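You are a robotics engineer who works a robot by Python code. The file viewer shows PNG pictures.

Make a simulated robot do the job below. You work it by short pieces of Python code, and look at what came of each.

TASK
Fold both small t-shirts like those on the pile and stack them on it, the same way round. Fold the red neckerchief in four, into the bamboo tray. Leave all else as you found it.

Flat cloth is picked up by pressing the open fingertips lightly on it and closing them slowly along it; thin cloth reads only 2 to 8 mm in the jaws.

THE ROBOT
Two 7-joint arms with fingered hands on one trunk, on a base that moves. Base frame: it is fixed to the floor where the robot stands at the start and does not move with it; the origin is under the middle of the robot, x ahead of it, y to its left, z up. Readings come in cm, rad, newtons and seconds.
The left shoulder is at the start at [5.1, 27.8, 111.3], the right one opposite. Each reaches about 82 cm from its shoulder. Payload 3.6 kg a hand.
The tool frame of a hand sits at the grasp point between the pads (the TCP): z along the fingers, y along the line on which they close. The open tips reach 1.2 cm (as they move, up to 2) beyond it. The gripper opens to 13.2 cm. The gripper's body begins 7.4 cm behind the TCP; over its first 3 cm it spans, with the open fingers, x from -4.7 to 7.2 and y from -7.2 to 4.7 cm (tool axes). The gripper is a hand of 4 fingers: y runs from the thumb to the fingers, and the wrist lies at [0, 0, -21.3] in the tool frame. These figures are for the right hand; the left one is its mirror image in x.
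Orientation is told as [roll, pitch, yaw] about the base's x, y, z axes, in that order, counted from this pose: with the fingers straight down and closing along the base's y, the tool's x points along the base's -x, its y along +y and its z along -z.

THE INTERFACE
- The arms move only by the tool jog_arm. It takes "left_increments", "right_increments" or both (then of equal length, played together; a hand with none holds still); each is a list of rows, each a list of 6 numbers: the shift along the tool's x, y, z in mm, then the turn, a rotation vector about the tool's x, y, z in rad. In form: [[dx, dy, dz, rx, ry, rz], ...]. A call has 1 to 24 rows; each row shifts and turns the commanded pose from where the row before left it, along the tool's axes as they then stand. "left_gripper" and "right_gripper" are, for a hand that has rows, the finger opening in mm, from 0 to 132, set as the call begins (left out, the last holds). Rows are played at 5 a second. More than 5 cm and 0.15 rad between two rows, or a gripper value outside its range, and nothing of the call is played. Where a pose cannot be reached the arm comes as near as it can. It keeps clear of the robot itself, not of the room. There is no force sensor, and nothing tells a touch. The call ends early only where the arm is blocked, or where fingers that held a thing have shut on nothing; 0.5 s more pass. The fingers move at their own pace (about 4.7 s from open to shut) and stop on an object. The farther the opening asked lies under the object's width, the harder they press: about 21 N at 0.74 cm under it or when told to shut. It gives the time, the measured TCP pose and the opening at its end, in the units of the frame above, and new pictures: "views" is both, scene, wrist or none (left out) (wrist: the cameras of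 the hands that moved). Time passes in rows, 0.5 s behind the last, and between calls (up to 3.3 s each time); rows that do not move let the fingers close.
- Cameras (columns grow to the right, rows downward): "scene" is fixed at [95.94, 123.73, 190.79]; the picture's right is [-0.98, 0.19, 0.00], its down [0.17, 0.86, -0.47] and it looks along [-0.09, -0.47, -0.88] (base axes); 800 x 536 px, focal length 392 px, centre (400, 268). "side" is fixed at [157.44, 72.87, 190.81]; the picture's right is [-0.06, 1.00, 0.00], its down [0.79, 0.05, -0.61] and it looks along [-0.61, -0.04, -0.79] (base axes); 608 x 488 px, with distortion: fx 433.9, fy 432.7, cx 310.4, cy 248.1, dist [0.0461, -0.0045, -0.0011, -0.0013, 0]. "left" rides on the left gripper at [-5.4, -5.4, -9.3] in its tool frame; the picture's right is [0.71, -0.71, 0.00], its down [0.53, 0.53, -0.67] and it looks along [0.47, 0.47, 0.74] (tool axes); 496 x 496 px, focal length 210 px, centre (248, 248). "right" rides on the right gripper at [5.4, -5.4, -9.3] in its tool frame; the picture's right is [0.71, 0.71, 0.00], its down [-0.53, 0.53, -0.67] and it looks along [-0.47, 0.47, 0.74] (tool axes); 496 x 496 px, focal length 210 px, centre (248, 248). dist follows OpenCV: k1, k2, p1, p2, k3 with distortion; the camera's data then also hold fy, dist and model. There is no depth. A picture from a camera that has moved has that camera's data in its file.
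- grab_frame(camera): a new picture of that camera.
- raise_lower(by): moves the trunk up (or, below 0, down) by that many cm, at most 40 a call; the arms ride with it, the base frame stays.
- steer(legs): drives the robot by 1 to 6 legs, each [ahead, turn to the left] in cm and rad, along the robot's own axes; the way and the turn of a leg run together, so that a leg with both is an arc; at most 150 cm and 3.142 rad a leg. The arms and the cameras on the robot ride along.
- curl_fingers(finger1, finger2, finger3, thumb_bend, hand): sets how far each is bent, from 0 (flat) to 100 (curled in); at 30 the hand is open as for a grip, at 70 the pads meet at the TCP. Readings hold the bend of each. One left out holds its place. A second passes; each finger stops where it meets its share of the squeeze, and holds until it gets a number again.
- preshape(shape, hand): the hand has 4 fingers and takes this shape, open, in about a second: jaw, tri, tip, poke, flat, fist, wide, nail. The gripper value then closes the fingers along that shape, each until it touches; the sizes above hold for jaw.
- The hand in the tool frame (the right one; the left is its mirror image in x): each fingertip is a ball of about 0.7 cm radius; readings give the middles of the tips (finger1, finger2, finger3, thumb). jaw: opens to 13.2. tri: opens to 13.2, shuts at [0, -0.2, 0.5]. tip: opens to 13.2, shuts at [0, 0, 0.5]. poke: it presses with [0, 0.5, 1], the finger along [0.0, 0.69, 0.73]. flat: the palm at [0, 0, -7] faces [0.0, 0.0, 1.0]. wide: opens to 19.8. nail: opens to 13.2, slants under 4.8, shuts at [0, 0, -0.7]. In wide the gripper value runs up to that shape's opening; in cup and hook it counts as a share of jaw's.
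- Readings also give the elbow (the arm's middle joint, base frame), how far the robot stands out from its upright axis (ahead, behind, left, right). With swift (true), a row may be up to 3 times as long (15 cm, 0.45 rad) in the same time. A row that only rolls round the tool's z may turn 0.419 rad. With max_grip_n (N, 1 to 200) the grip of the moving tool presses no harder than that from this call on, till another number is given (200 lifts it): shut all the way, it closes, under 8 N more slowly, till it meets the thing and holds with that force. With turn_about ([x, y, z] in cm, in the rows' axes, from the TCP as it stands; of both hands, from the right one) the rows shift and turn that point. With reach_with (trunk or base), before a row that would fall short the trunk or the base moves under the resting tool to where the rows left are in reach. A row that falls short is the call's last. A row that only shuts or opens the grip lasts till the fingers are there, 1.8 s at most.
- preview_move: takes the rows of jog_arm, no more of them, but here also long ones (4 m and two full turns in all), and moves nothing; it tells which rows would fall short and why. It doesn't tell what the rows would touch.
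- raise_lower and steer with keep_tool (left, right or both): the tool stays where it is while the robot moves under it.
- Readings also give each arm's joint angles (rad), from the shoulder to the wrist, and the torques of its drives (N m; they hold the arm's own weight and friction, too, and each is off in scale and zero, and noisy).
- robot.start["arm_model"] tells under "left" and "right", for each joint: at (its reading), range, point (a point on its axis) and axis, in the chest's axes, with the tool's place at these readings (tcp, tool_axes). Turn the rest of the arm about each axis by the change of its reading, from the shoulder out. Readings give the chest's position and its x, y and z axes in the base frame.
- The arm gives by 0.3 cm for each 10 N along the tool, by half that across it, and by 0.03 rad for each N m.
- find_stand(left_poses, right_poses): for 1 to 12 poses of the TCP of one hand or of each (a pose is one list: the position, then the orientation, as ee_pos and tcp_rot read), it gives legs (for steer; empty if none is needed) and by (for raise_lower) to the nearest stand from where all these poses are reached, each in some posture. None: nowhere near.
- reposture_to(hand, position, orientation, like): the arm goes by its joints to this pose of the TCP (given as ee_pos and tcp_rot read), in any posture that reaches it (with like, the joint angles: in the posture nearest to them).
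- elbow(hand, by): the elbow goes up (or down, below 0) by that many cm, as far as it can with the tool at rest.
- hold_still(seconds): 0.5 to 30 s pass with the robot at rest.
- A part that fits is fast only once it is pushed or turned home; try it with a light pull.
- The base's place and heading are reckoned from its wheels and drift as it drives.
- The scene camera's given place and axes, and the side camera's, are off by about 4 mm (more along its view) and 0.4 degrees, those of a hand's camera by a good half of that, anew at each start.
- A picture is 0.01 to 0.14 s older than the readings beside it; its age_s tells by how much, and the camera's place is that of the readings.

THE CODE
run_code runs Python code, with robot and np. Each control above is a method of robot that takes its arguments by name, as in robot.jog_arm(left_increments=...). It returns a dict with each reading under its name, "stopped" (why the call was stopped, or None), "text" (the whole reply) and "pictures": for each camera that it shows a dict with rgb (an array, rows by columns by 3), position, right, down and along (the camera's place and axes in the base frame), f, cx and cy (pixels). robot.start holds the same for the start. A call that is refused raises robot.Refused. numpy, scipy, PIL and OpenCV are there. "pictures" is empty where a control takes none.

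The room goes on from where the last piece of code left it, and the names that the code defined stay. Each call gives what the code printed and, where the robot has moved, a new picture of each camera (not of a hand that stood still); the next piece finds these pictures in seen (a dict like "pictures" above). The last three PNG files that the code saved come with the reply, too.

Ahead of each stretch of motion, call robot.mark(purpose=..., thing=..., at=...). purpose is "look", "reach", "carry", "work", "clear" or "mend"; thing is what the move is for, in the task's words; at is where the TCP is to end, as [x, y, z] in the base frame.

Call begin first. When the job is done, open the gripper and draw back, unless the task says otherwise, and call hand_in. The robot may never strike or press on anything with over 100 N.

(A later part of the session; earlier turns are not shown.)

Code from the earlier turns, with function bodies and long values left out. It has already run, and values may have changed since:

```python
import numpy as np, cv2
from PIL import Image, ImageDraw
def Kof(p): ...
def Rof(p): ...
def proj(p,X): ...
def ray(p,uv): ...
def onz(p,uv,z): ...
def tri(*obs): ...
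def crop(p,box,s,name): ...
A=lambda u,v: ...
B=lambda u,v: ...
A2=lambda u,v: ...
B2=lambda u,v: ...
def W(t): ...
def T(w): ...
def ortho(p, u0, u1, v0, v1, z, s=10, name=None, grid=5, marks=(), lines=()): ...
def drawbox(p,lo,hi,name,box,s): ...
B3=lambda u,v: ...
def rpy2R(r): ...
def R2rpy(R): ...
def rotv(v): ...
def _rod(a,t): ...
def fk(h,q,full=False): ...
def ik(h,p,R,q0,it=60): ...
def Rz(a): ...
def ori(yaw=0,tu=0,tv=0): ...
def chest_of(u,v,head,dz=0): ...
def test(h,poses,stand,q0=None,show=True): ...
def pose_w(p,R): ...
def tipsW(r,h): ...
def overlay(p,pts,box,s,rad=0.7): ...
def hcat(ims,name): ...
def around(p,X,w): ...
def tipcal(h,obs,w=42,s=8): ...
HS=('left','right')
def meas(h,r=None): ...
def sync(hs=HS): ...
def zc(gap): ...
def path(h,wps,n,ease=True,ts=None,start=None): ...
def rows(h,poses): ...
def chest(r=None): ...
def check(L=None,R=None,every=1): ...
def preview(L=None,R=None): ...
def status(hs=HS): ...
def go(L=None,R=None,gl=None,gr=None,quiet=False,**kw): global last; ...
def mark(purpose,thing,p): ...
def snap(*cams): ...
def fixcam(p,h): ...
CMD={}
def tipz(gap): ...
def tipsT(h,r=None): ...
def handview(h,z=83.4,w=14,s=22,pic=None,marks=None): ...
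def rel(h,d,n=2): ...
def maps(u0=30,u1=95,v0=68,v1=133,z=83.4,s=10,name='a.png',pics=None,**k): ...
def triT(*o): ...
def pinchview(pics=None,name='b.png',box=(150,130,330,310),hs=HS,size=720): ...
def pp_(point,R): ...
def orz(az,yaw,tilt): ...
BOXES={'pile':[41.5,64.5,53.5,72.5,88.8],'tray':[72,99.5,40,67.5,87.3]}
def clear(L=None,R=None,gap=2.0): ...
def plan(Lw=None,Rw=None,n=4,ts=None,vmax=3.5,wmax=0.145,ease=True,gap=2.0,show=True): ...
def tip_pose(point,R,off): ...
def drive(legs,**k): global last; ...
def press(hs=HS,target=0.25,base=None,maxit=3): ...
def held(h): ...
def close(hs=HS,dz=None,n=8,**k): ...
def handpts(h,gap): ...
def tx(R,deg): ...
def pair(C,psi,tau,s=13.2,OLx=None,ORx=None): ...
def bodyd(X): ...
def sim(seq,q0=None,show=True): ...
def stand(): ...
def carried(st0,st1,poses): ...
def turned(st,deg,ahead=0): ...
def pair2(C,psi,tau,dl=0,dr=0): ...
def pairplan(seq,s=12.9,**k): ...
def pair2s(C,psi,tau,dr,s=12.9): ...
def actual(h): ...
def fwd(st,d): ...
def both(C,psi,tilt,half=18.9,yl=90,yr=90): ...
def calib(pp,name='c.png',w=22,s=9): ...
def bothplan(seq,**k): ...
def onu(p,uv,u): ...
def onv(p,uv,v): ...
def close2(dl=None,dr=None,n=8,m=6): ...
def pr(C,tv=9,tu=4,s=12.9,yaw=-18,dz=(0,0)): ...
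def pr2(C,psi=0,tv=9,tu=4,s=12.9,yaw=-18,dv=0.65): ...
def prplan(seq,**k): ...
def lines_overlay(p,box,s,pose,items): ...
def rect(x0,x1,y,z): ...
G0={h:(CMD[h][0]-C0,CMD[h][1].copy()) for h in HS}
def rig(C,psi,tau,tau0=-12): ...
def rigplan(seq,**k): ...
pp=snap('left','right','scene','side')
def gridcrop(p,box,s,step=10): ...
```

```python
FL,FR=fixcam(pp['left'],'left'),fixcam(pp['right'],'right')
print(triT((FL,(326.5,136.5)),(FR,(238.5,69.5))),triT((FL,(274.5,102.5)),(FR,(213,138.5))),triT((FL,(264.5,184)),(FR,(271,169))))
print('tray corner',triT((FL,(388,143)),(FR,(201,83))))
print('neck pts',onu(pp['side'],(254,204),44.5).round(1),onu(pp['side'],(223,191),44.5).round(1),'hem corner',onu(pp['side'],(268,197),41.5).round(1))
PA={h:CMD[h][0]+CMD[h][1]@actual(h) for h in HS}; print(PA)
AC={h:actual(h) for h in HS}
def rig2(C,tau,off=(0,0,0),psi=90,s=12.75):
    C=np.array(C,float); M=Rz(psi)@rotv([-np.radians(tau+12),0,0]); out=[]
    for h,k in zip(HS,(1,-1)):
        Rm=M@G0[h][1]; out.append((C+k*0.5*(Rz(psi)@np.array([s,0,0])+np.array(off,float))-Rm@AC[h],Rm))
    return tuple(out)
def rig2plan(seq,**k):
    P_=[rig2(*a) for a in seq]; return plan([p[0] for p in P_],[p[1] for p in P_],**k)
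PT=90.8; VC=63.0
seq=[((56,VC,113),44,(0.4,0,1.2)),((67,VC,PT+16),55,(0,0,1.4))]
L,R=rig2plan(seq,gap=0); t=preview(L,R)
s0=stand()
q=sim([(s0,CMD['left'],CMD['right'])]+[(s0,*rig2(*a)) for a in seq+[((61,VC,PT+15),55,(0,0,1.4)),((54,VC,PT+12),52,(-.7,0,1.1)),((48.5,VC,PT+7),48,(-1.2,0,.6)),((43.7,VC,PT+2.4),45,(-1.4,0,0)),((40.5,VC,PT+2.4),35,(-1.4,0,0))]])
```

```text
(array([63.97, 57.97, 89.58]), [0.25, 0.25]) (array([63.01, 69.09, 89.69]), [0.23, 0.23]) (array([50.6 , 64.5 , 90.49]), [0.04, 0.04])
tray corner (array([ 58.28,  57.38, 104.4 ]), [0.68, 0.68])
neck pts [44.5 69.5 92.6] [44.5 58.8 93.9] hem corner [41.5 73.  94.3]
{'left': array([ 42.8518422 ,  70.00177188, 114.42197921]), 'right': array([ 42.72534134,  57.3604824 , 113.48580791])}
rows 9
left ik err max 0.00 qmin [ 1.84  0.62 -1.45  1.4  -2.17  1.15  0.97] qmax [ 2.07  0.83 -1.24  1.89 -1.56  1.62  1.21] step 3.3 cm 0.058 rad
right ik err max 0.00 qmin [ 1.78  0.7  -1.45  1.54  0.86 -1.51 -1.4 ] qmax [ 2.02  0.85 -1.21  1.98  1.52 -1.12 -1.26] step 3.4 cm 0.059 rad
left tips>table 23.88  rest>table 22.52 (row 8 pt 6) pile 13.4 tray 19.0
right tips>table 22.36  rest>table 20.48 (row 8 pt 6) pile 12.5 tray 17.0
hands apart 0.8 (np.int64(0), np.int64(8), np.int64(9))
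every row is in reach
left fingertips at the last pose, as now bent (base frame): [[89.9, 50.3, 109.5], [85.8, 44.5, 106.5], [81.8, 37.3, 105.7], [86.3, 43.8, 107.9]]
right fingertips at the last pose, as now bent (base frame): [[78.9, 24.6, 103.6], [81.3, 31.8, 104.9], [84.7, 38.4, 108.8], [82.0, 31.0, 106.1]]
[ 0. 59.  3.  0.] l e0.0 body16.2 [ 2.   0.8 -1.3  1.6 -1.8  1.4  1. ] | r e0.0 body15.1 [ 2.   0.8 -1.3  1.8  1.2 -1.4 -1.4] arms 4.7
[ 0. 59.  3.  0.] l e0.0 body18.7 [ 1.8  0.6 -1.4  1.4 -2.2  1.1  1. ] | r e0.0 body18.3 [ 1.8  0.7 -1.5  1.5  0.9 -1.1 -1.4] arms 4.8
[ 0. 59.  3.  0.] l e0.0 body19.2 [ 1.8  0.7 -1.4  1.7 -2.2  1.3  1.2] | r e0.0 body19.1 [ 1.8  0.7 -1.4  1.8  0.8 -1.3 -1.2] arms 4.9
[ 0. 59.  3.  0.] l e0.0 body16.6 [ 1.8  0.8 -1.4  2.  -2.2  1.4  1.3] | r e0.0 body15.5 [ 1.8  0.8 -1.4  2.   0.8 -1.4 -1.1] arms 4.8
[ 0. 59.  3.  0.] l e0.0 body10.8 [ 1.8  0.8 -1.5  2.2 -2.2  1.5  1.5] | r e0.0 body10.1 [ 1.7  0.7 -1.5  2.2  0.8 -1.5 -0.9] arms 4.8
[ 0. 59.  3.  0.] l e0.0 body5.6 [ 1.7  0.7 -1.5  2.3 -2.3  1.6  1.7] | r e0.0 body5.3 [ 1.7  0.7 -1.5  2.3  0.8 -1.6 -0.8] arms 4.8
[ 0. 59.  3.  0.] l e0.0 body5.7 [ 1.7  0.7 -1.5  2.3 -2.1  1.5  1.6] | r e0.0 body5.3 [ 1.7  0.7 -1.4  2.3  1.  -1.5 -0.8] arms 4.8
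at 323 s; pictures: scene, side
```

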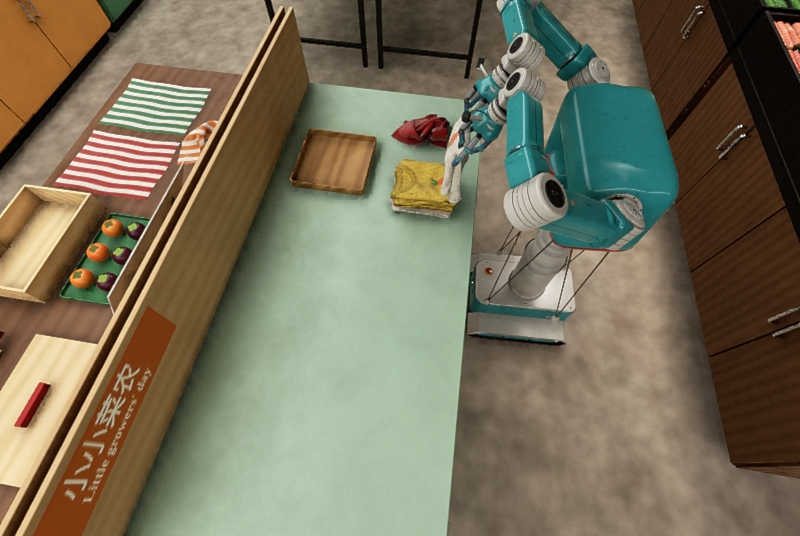

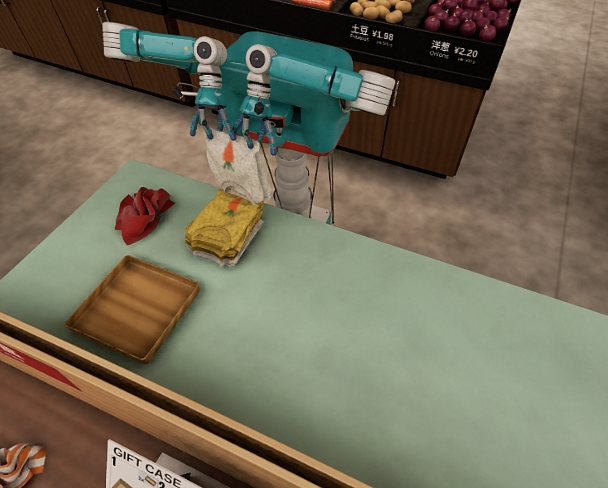

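```python
PT=90.0; VC=63.2
L,R=rig2plan([((54,VC,114.3),42,(0.3,0,1.3)),((63,VC,113),50,(0,0,1.6)),((66.5,VC,107),54,(0,0,1.8))],gap=0,vmax=2.8)
t=preview(L,R)
if 'every row is in reach' in t['text']:
    go(L,R); print({h:held(h) for h in HS})
    pp=snap('left','right','scene','side')
    hcat([gridcrop(pp['scene'],(345,120,475,235),6),gridcrop(pp['side'],(150,160,280,285),5.6)],'a.png')
```

```text
rows 14
left ik err max 0.00 qmin [ 1.85  0.63 -1.44  1.41 -2.15  1.16  0.9 ] qmax [ 2.08  0.83 -1.23  1.9  -1.54  1.63  1.22] step 2.6 cm 0.039 rad
right ik err max 0.00 qmin [ 1.79  0.7  -1.44  1.55  0.88 -1.51 -1.47] qmax [ 2.03  0.85 -1.2   1.99  1.54 -1.13 -1.25] step 2.6 cm 0.040 rad
left tips>table 24.28  rest>table 22.94 (row 13 pt 6) pile 13.8 tray 19.6
right tips>table 22.36  rest>table 20.49 (row 13 pt 6) pile 12.4 tray 17.2
hands apart 0.7 (np.int64(13), np.int64(8), np.int64(9))
every row is in reach
left fingertips at the last pose, as now bent (base frame): [[89.5, 50.6, 109.9], [85.3, 44.9, 106.9], [81.3, 37.7, 106.1], [85.9, 44.2, 108.3]]
right fingertips at the last pose, as now bent (base frame): [[78.5, 25.0, 103.6], [80.9, 32.2, 104.9], [84.4, 38.8, 108.8], [81.6, 31.4, 106.1]]
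left at [ 66.07  69.18 108.65] err [-0.3  -0.28  0.1 ] rot [ 0.001  0.001 -0.002] gap 0.32 tips [-0.02  1.24  0.54] [-0.02 -0.35  0.4 ] tq [11.28, 4.04, 6.41, -0.93]
right at [ 66.2   56.34 106.96] err [-0.22 -0.2   0.09] rot [ 0.001 -0.003  0.001] gap 0.36 tips [-0.09  1.45  0.52] [ 0.03 -0.2   0.55] tq [15.66, 4.41, 6.1, -2.16]
{'left': (np.float64(1.59), np.float64(0.14)), 'right': (np.float64(1.65), np.float64(-0.03))}
at 327 s; pictures: scene, right, left, side, a.png
```

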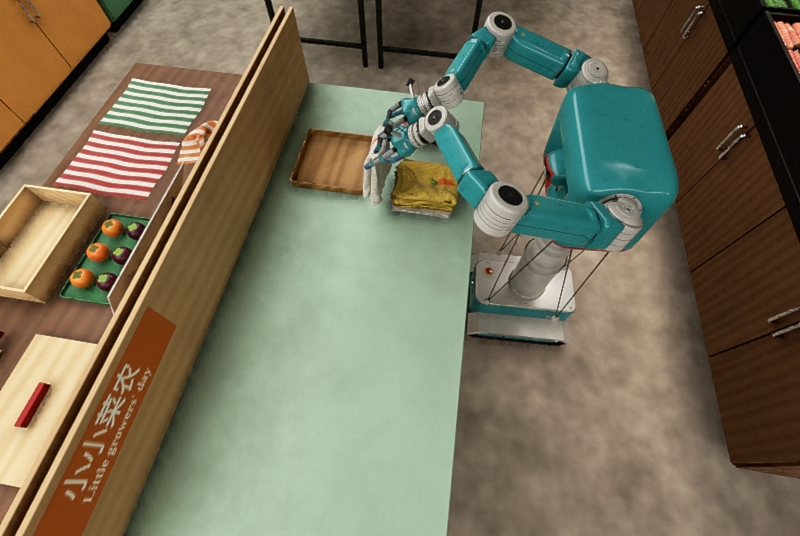

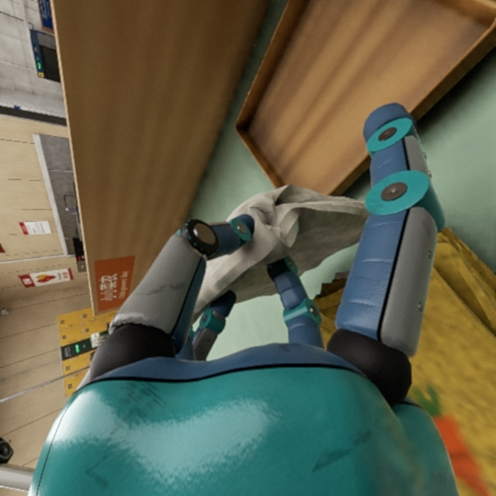

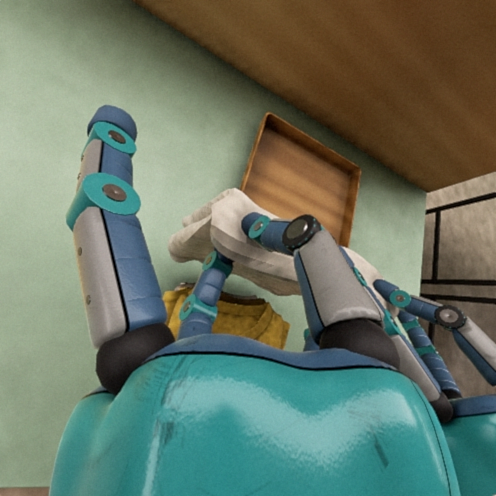

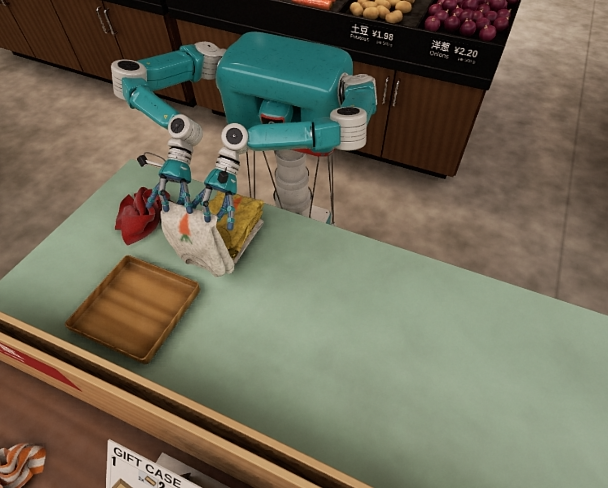

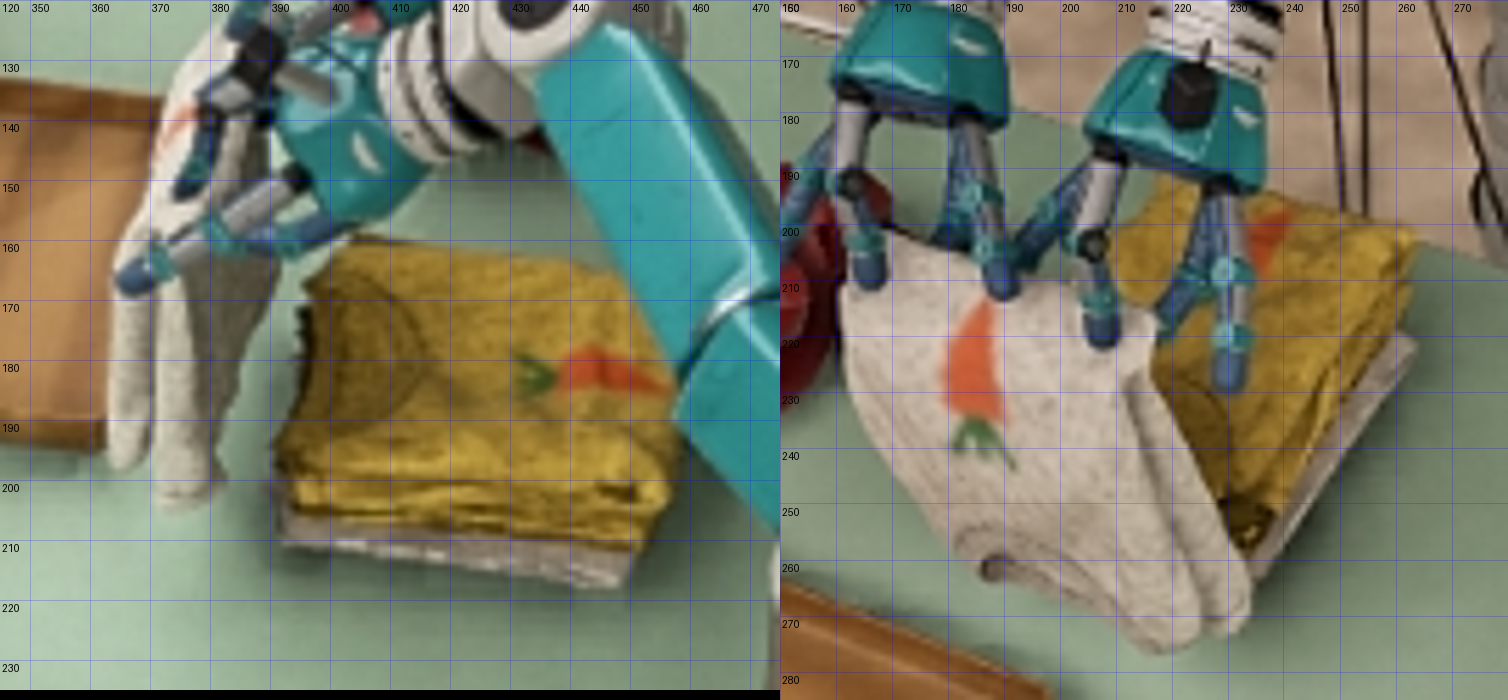

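```python
print('front L corner',triT((pp['scene'],(366,198)),(pp['side'],(223,274))),'hem L corner',triT((pp['scene'],(374,205)),(pp['side'],(231,273))))
print('pile top L far',triT((pp['scene'],(395,203)),(pp['side'],(235,252))))
print('necks',onu(pp['side'],(215,277),70.5).round(1),onu(pp['side'],(186,264),70.5).round(1))
print(np.round(stand(),2)); sync()
```

```text
front L corner (array([70.36, 73.42, 91.61]), [0.28, 0.28]) hem L corner (array([67.83, 74.03, 89.16]), [0.36, 0.36])
pile top L far (array([61.17, 71.82, 89.31]), [0.03, 0.03])
necks [70.5 70.5 88.2] [70.5 61.1 89.3]
[ 6.50e-01  5.94e+01  3.58e+00 -3.00e-02]
at 327 s; pictures: none, as the robot has not moved
```

```python
VC=63.0
L,R=rig2plan([((64,VC,106.6),54,(0,0,0.2)),((59.5,VC,105.3),54,(0,0,0.2)),((53.5,VC,102.3),52,(-0.2,0,0.2)),((48.7,VC,97.8),49,(-0.4,0,0.1)),((45.5,VC,94.6),47,(-0.5,0,0))],gap=0,vmax=2.2)
t=preview(L,R)
if 'every row is in reach' in t['text']:
    go(L,R); print({h:held(h) for h in HS})
    pp=snap('left','right','scene','side')
    maps(36,74,46,80,92,20,'a.png',pp)
    hcat([gridcrop(pp['scene'],(365,130,485,235),6.5),gridcrop(pp['side'],(170,160,290,280),5.7)],'b.png')
```

```text
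rows 15
left ik err max 0.02 qmin [ 1.72  0.64 -1.53  1.46 -2.32  1.18  1.02] qmax [ 1.84  0.75 -1.44  2.23 -2.16  1.54  1.61] step 2.1 cm 0.016 rad
right ik err max 0.01 qmin [ 1.66  0.68 -1.5   1.59  0.73 -1.57 -1.38] qmax [ 1.79  0.77 -1.42  2.25  0.87 -1.17 -0.83] step 2.0 cm 0.016 rad
left tips>table 10.99  rest>table 9.81 (row 14 pt 6) pile 0.6 tray 19.5
right tips>table 10.86  rest>table 9.04 (row 14 pt 6) pile 1.6 tray 17.9
hands apart 1.2 (np.int64(2), np.int64(3), np.int64(5))
every row is in reach
left fingertips at the last pose, as now bent (base frame): [[70.2, 57.8, 96.2], [65.6, 52.2, 93.6], [61.6, 45.0, 92.9], [66.4, 51.4, 94.8]]
right fingertips at the last pose, as now bent (base frame): [[59.0, 32.2, 92.1], [61.5, 39.3, 93.3], [65.5, 45.7, 97.1], [62.4, 38.5, 94.4]]
left at [45.29 69.22 95.19] err [ 0.1  -0.04 -0.08] rot [-0.001 -0.007 -0.003] gap 0.32 tips [-0.02  1.24  0.54] [-0.02 -0.35  0.4 ] tq [8.61, 2.01, 5.82, -0.19]
right at [45.75 56.31 95.38] err [-0.01 -0.03  0.01] rot [ 0.     0.001 -0.003] gap 0.36 tips [-0.09  1.45  0.52] [ 0.03 -0.2   0.55] tq [12.02, 2.67, 5.14, -1.18]
{'left': (np.float64(1.59), np.float64(0.14)), 'right': (np.float64(1.65), np.float64(-0.03))}
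at 331 s; pictures: scene, right, left, side, a.png, b.png
```

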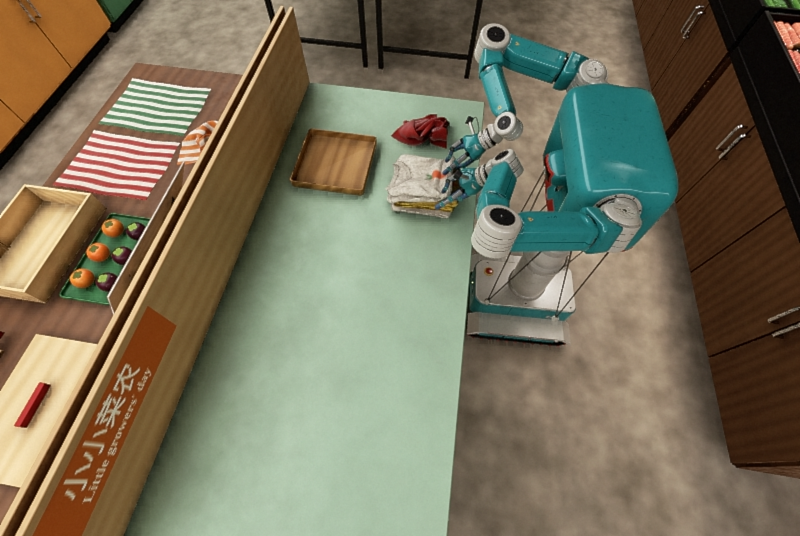

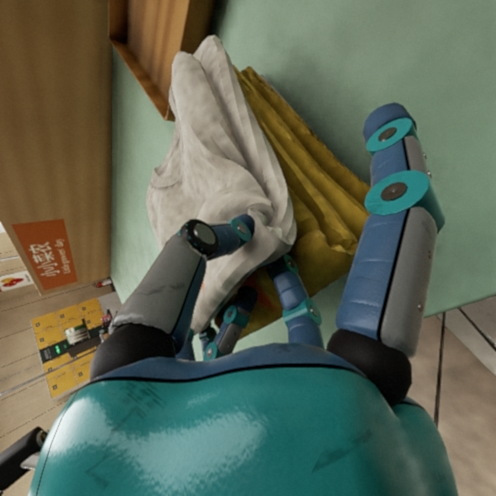

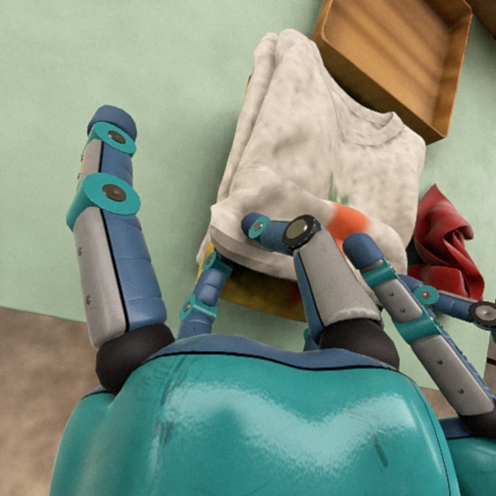

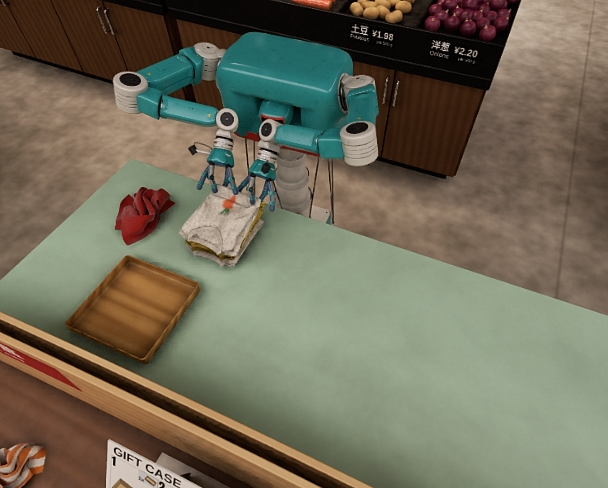

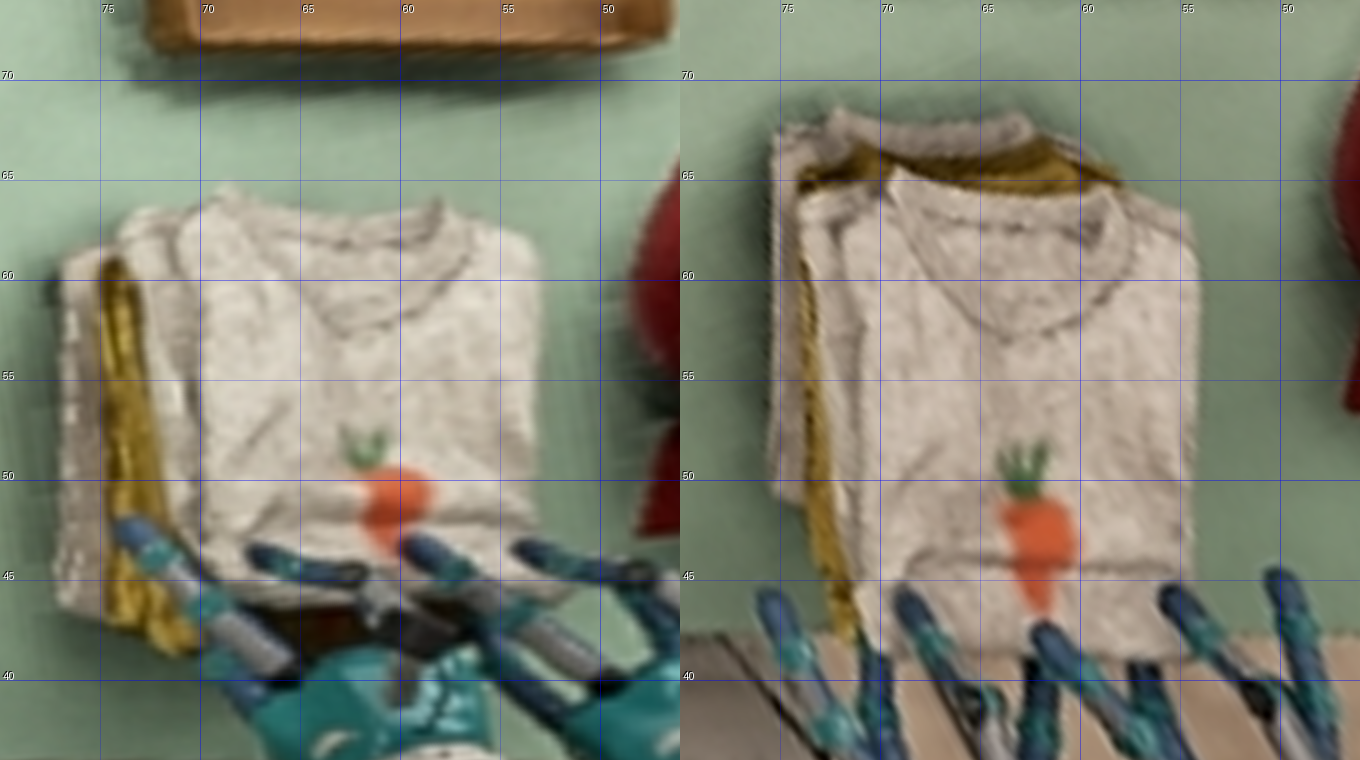

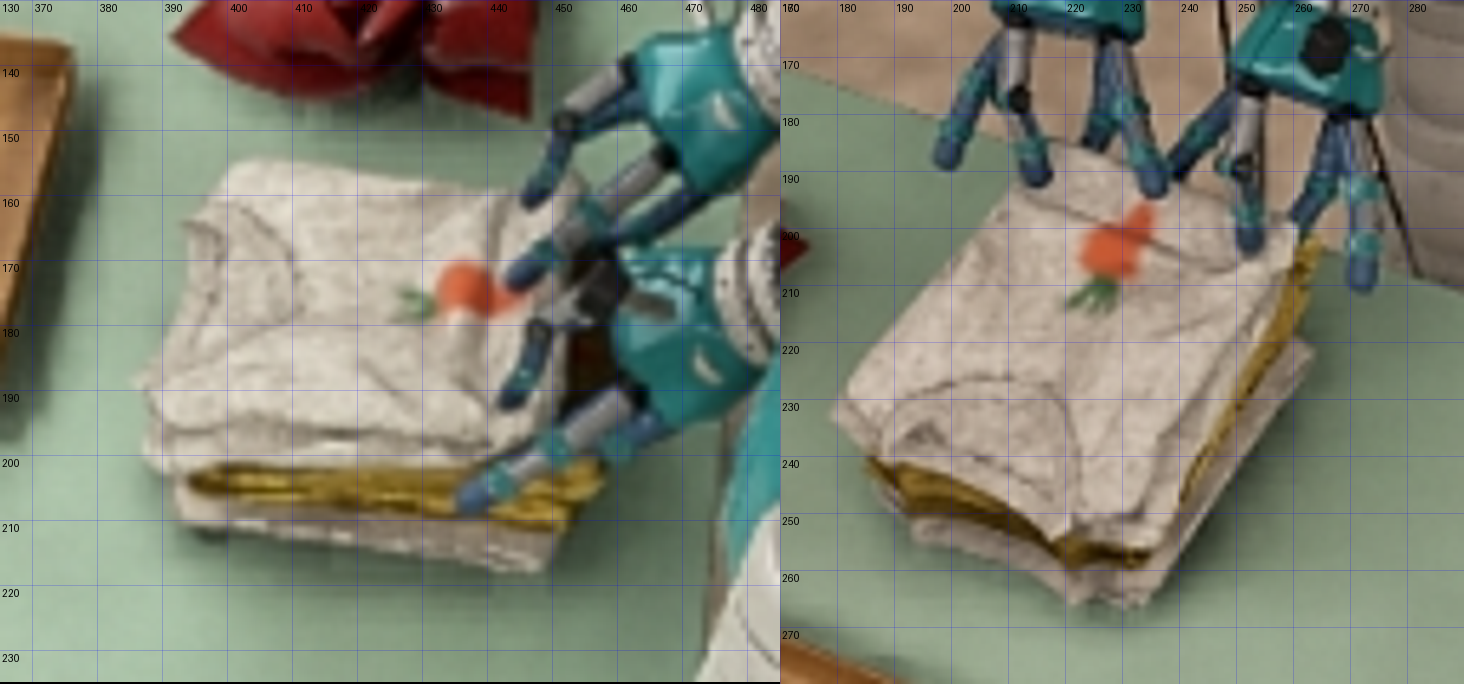

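```python
L,R=rig2plan([((43.9,VC+0.2,93.8),46,(-0.7,0,0))],gap=0,n=4)
go(L,R,quiet=True)
mark('clear','white t-shirt',(39,69,100))
L,R=rig2plan([((43.6,VC+0.2,93.9),45,(-0.7,0,0)),((41.8,VC+0.2,94.2),41,(-0.7,0,0)),((39.6,VC+0.2,94.8),34,(-0.7,0,0))],gap=3.4,n=9,ts=[3,6,9],ease=False)
t=preview(L,R)
if 'every row is in reach' in t['text']:
    go(L,R,gl=34,gr=34)
    pp=snap('left','right','scene','side')
    maps(36,74,46,80,92.5,20,'a.png',pp)
    hcat([gridcrop(pp['scene'],(365,130,485,235),6.5),gridcrop(pp['side'],(170,160,290,280),5.7)],'b.png')
```

```text
rows 4
left ik err max 0.01 qmin [ 1.71  0.69 -1.53  2.24 -2.32  1.54  1.62] qmax [ 1.72  0.7  -1.53  2.28 -2.32  1.56  1.66] step 0.6 cm 0.005 rad
right ik err max 0.01 qmin [ 1.66  0.66 -1.5   2.26  0.74 -1.6  -0.82] qmax [ 1.67  0.68 -1.5   2.28  0.74 -1.58 -0.79] step 0.5 cm 0.005 rad
left tips>table 10.19  rest>table 9.04 (row 3 pt 6) pile -0.2 tray 26.9
right tips>table 10.06  rest>table 8.25 (row 3 pt 6) pile 0.9 tray 26.3
hands apart 1.2 (np.int64(0), np.int64(3), np.int64(5))
rows 9
left ik err max 0.01 qmin [ 1.7   0.69 -1.54  2.27 -2.32  1.55  1.61] qmax [ 1.73  0.72 -1.43  2.3  -2.03  1.57  1.66] step 0.8 cm 0.041 rad
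right ik err max 0.01 qmin [ 1.66  0.65 -1.52  2.28  0.74 -1.59 -0.8 ] qmax [ 1.68  0.67 -1.39  2.31  1.02 -1.57 -0.78] step 0.8 cm 0.041 rad
left tips>table 9.06  rest>table 9.06 (row 0 pt 6) pile -0.1 tray 27.2
right tips>table 8.93  rest>table 8.27 (row 0 pt 6) pile -0.0 tray 26.5
hands apart 1.1 (np.int64(8), np.int64(3), np.int64(5))
every row is in reach
left fingertips at the last pose, as now bent (base frame): [[65.0, 60.0, 95.9], [60.0, 54.5, 93.9], [55.8, 47.3, 93.5], [60.9, 53.6, 94.8]]
right fingertips at the last pose, as now bent (base frame): [[53.3, 34.6, 92.4], [56.1, 41.6, 93.7], [60.8, 47.7, 97.0], [57.1, 40.7, 94.5]]
left at [39.44 69.42 95.45] err [ 0.1  -0.03 -0.01] rot [-0.001 -0.007 -0.002] gap 3.42 tips [-0.04  2.37  0.5 ] [ 0.   -2.43  0.53] tq [8.79, 1.94, 5.85, -0.38]
right at [40.09 56.51 95.57] err [-0.04 -0.03  0.02] rot [-0.003 -0.001 -0.003] gap 3.31 tips [0.   2.34 0.47] [ 0.06 -2.29  0.49] tq [11.89, 3.16, 4.75, -1.49]
at 335 s; pictures: scene, right, left, side, a.png, b.png
```

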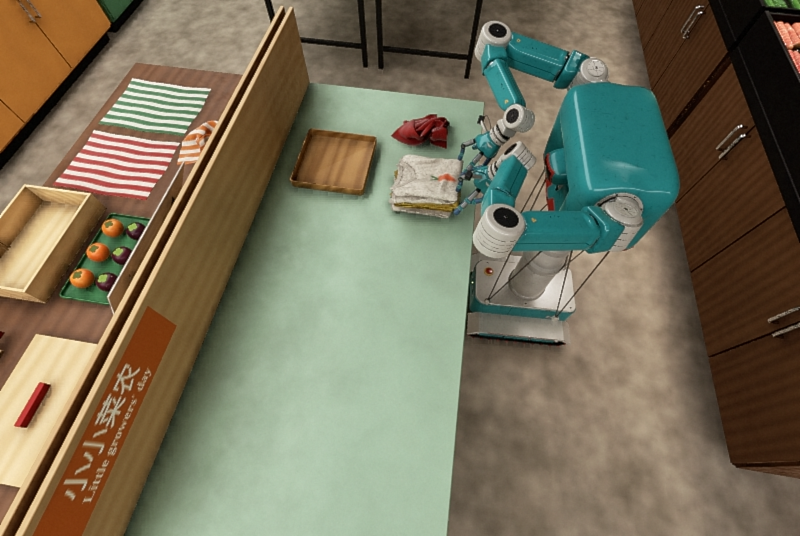

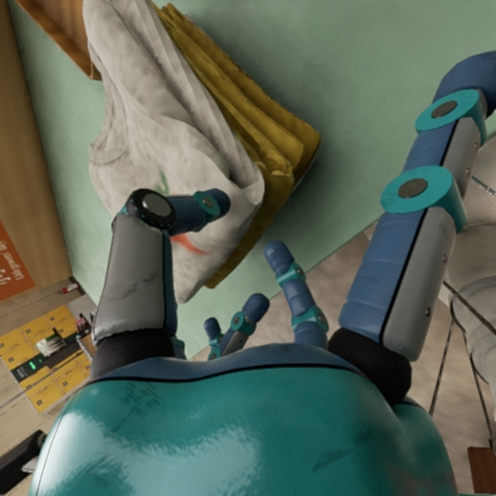

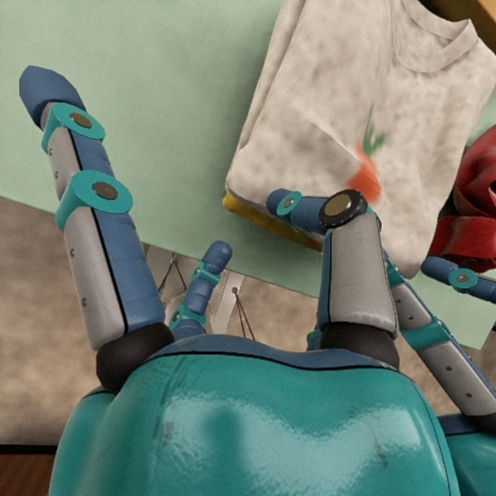

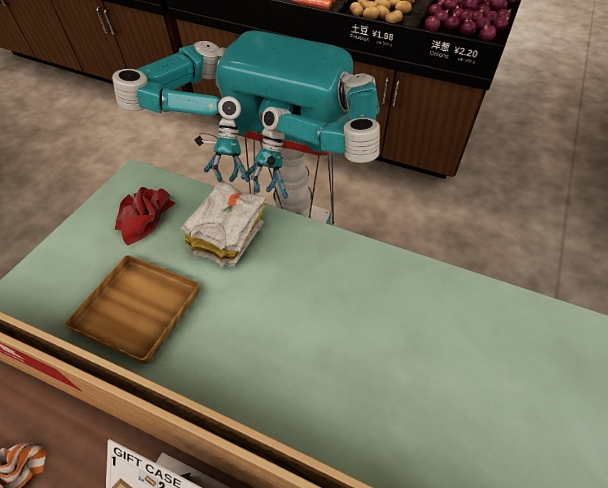

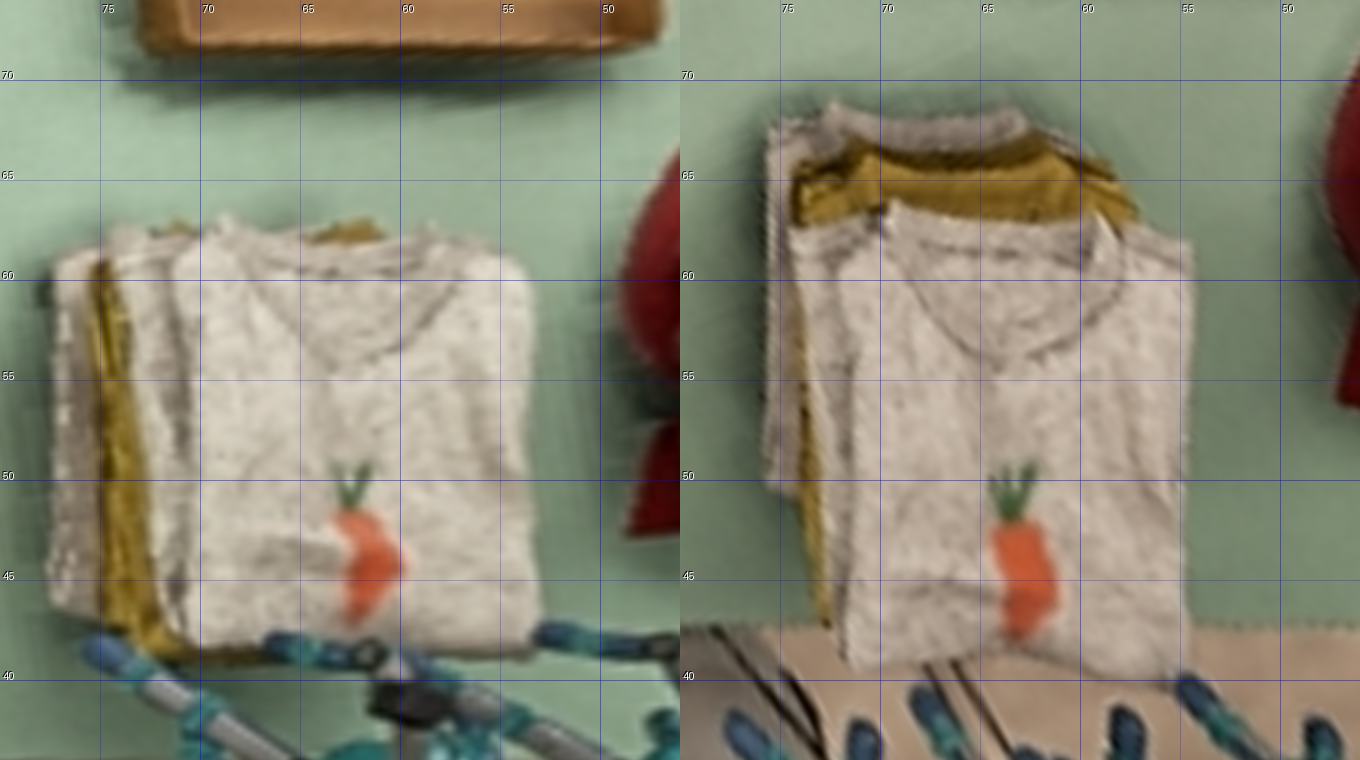

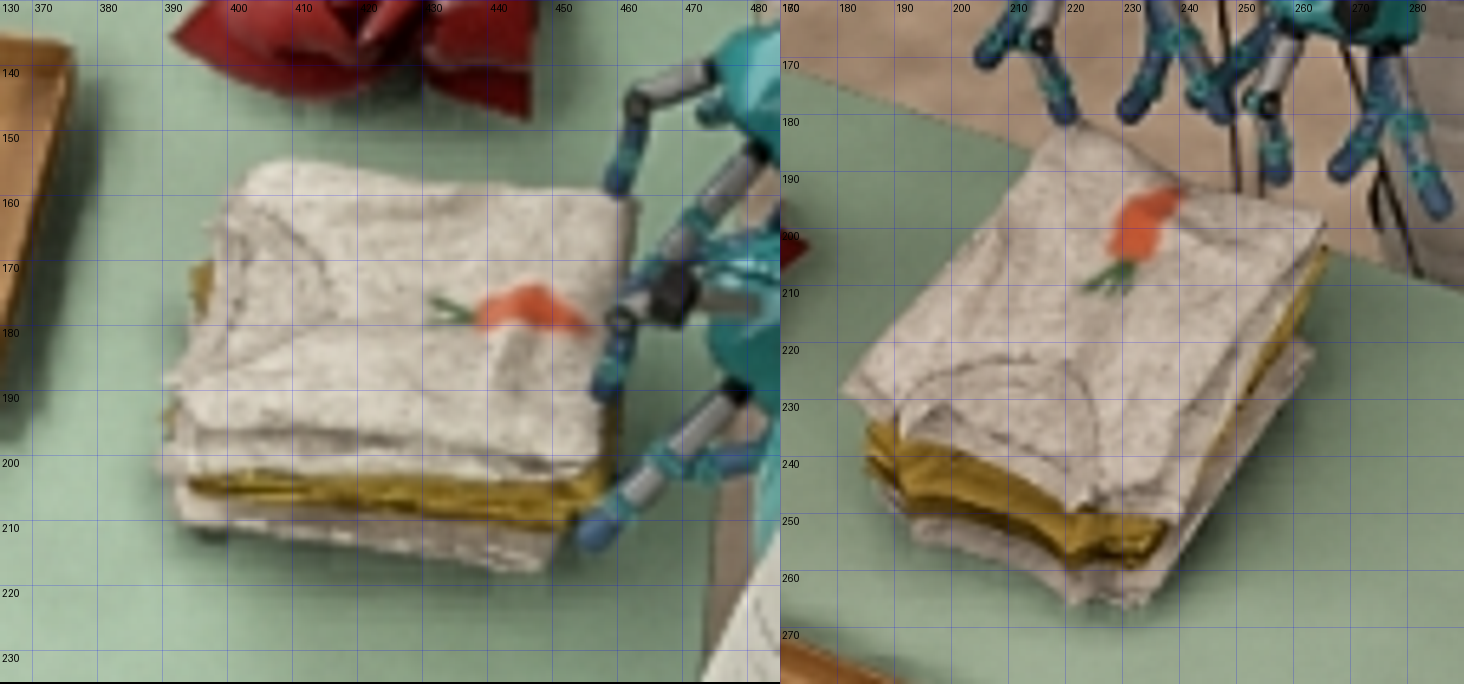

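```python
BOXES['pile']=[41,64.5,53.5,73,95.2]
s0=stand(); s1=fwd(turned(s0,-32-s0[2]),16); print(np.round(s1,1))
hovL=pp_((66.5,37,102),ori(-50)); hovR=pp_((47,37.5,101),ori(41))
pre=carried(s1,s0,[hovL,hovR]); print([p[0].round(1) for p in pre])
L,R=plan([(np.array([40,71,100.]),Rz(-8)@rotv([0,np.radians(8),0])@CMD['left'][1]),pre[0]],[(np.array([39.5,56,99.5]),rotv([0,np.radians(10),0])@CMD['right'][1]),pre[1]],gap=3.4,ts=[1,4])
q=sim([(s0,CMD['left'],CMD['right']),(s0,L[-1],R[-1])])
q=sim([(s1,hovL,hovR),(s1,pp_((67,36.6,83.3),ori(-60)),pp_((48.1,38.8,83.5),ori(41)))],q0=q)
t=preview(L,R)
```

```text
[ 14.9  53.6 -32.    0.3]
[array([ 52.3,  75.9, 102.6]), array([ 36.1,  65. , 101.6])]
rows 17
left ik err max 0.00 qmin [ 1.73  0.72 -1.4   1.32 -1.99  1.4  -0.9 ] qmax [ 1.76  0.94 -1.26  2.3  -1.35  1.68  1.56] step 1.4 cm 0.140 rad
right ik err max 0.02 qmin [ 1.69  0.41 -1.37  1.67  1.07 -1.65 -1.19] qmax [ 1.82  0.75 -1.19  2.3   1.8  -1.53 -0.82] step 1.1 cm 0.046 rad
left tips>table 11.12  rest>table 11.16 (row 0 pt 6) pile 1.1 tray 19.5
right tips>table 10.88  rest>table 10.10 (row 0 pt 6) pile 1.1 tray 30.6
hands apart 1.5 (np.int64(0), np.int64(3), np.int64(5))
[ 1. 59.  4.  0.] l e0.0 body11.4 [ 1.8  0.7 -1.4  1.3 -1.3  1.6 -0.9] | r e0.0 body7.8 [ 1.8  0.4 -1.2  1.7  1.8 -1.7 -1.2] arms 5.1
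[ 15.  54. -32.   0.] l e0.0 body21.5 [ 1.5  0.6 -1.5  1.3 -1.5  1.4 -1.1] | r e0.0 body12.5 [ 1.6  0.3 -1.4  1.6  1.5 -1.4 -1.2] arms 8.0
every row is in reach
left fingertips at the last pose, as now bent (base frame): [[82.4, 50.3, 102.7], [76.2, 57.5, 101.6], [67.2, 60.8, 102.6], [73.4, 53.6, 101.6]]
right fingertips at the last pose, as now bent (base frame): [[50.5, 42.2, 101.7], [53.9, 51.4, 100.3], [61.2, 58.1, 101.8], [57.8, 48.9, 100.3]]
at 335 s; pictures: scene, side
```

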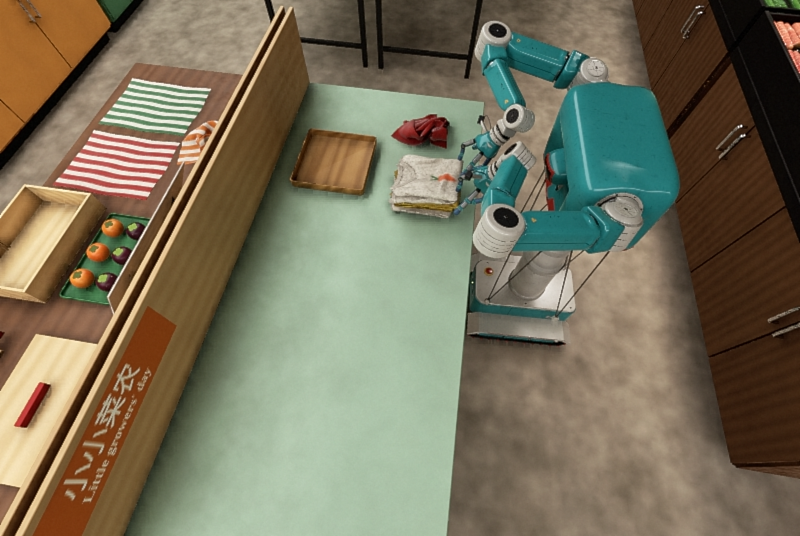

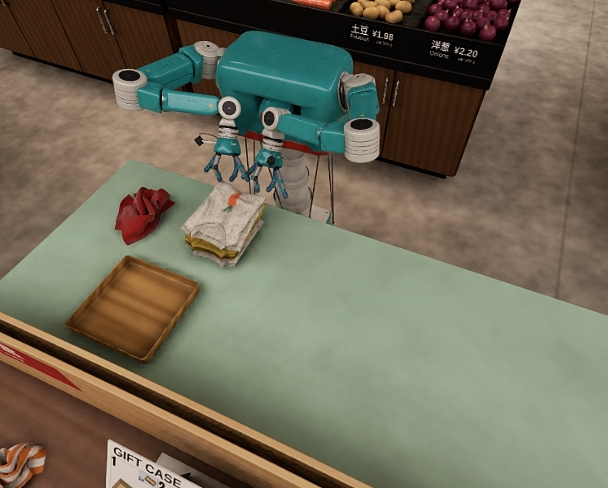

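```python
mark('reach','red neckerchief',(67,36.6,84))
go(L,R,quiet=True)
drive([[0,float(np.radians(-34))],[15,0]])
print(np.round(stand(),1))
pp=snap('left','right','scene','side'); calib(pp,'a.png',w=30,s=6.5)
hcat([Image.fromarray(pp[h]['rgb']).resize((850,850),Image.BICUBIC) for h in HS],'b.png')
hcat([ortho(fixcam(pp[h],h),34,80,12,58,83.0,18) for h in HS],'c.png')
pk0=pp
```

```text
base [12.7 55.5] head -31.3 None chest z 109.93
left [ 66.17  37.82 102.55]
right [ 46.18  38.08 101.54]
[ 13.9  53.8 -31.3   0.3]
at 343 s; pictures: scene, right, left, side, a.png, b.png, c.png
```

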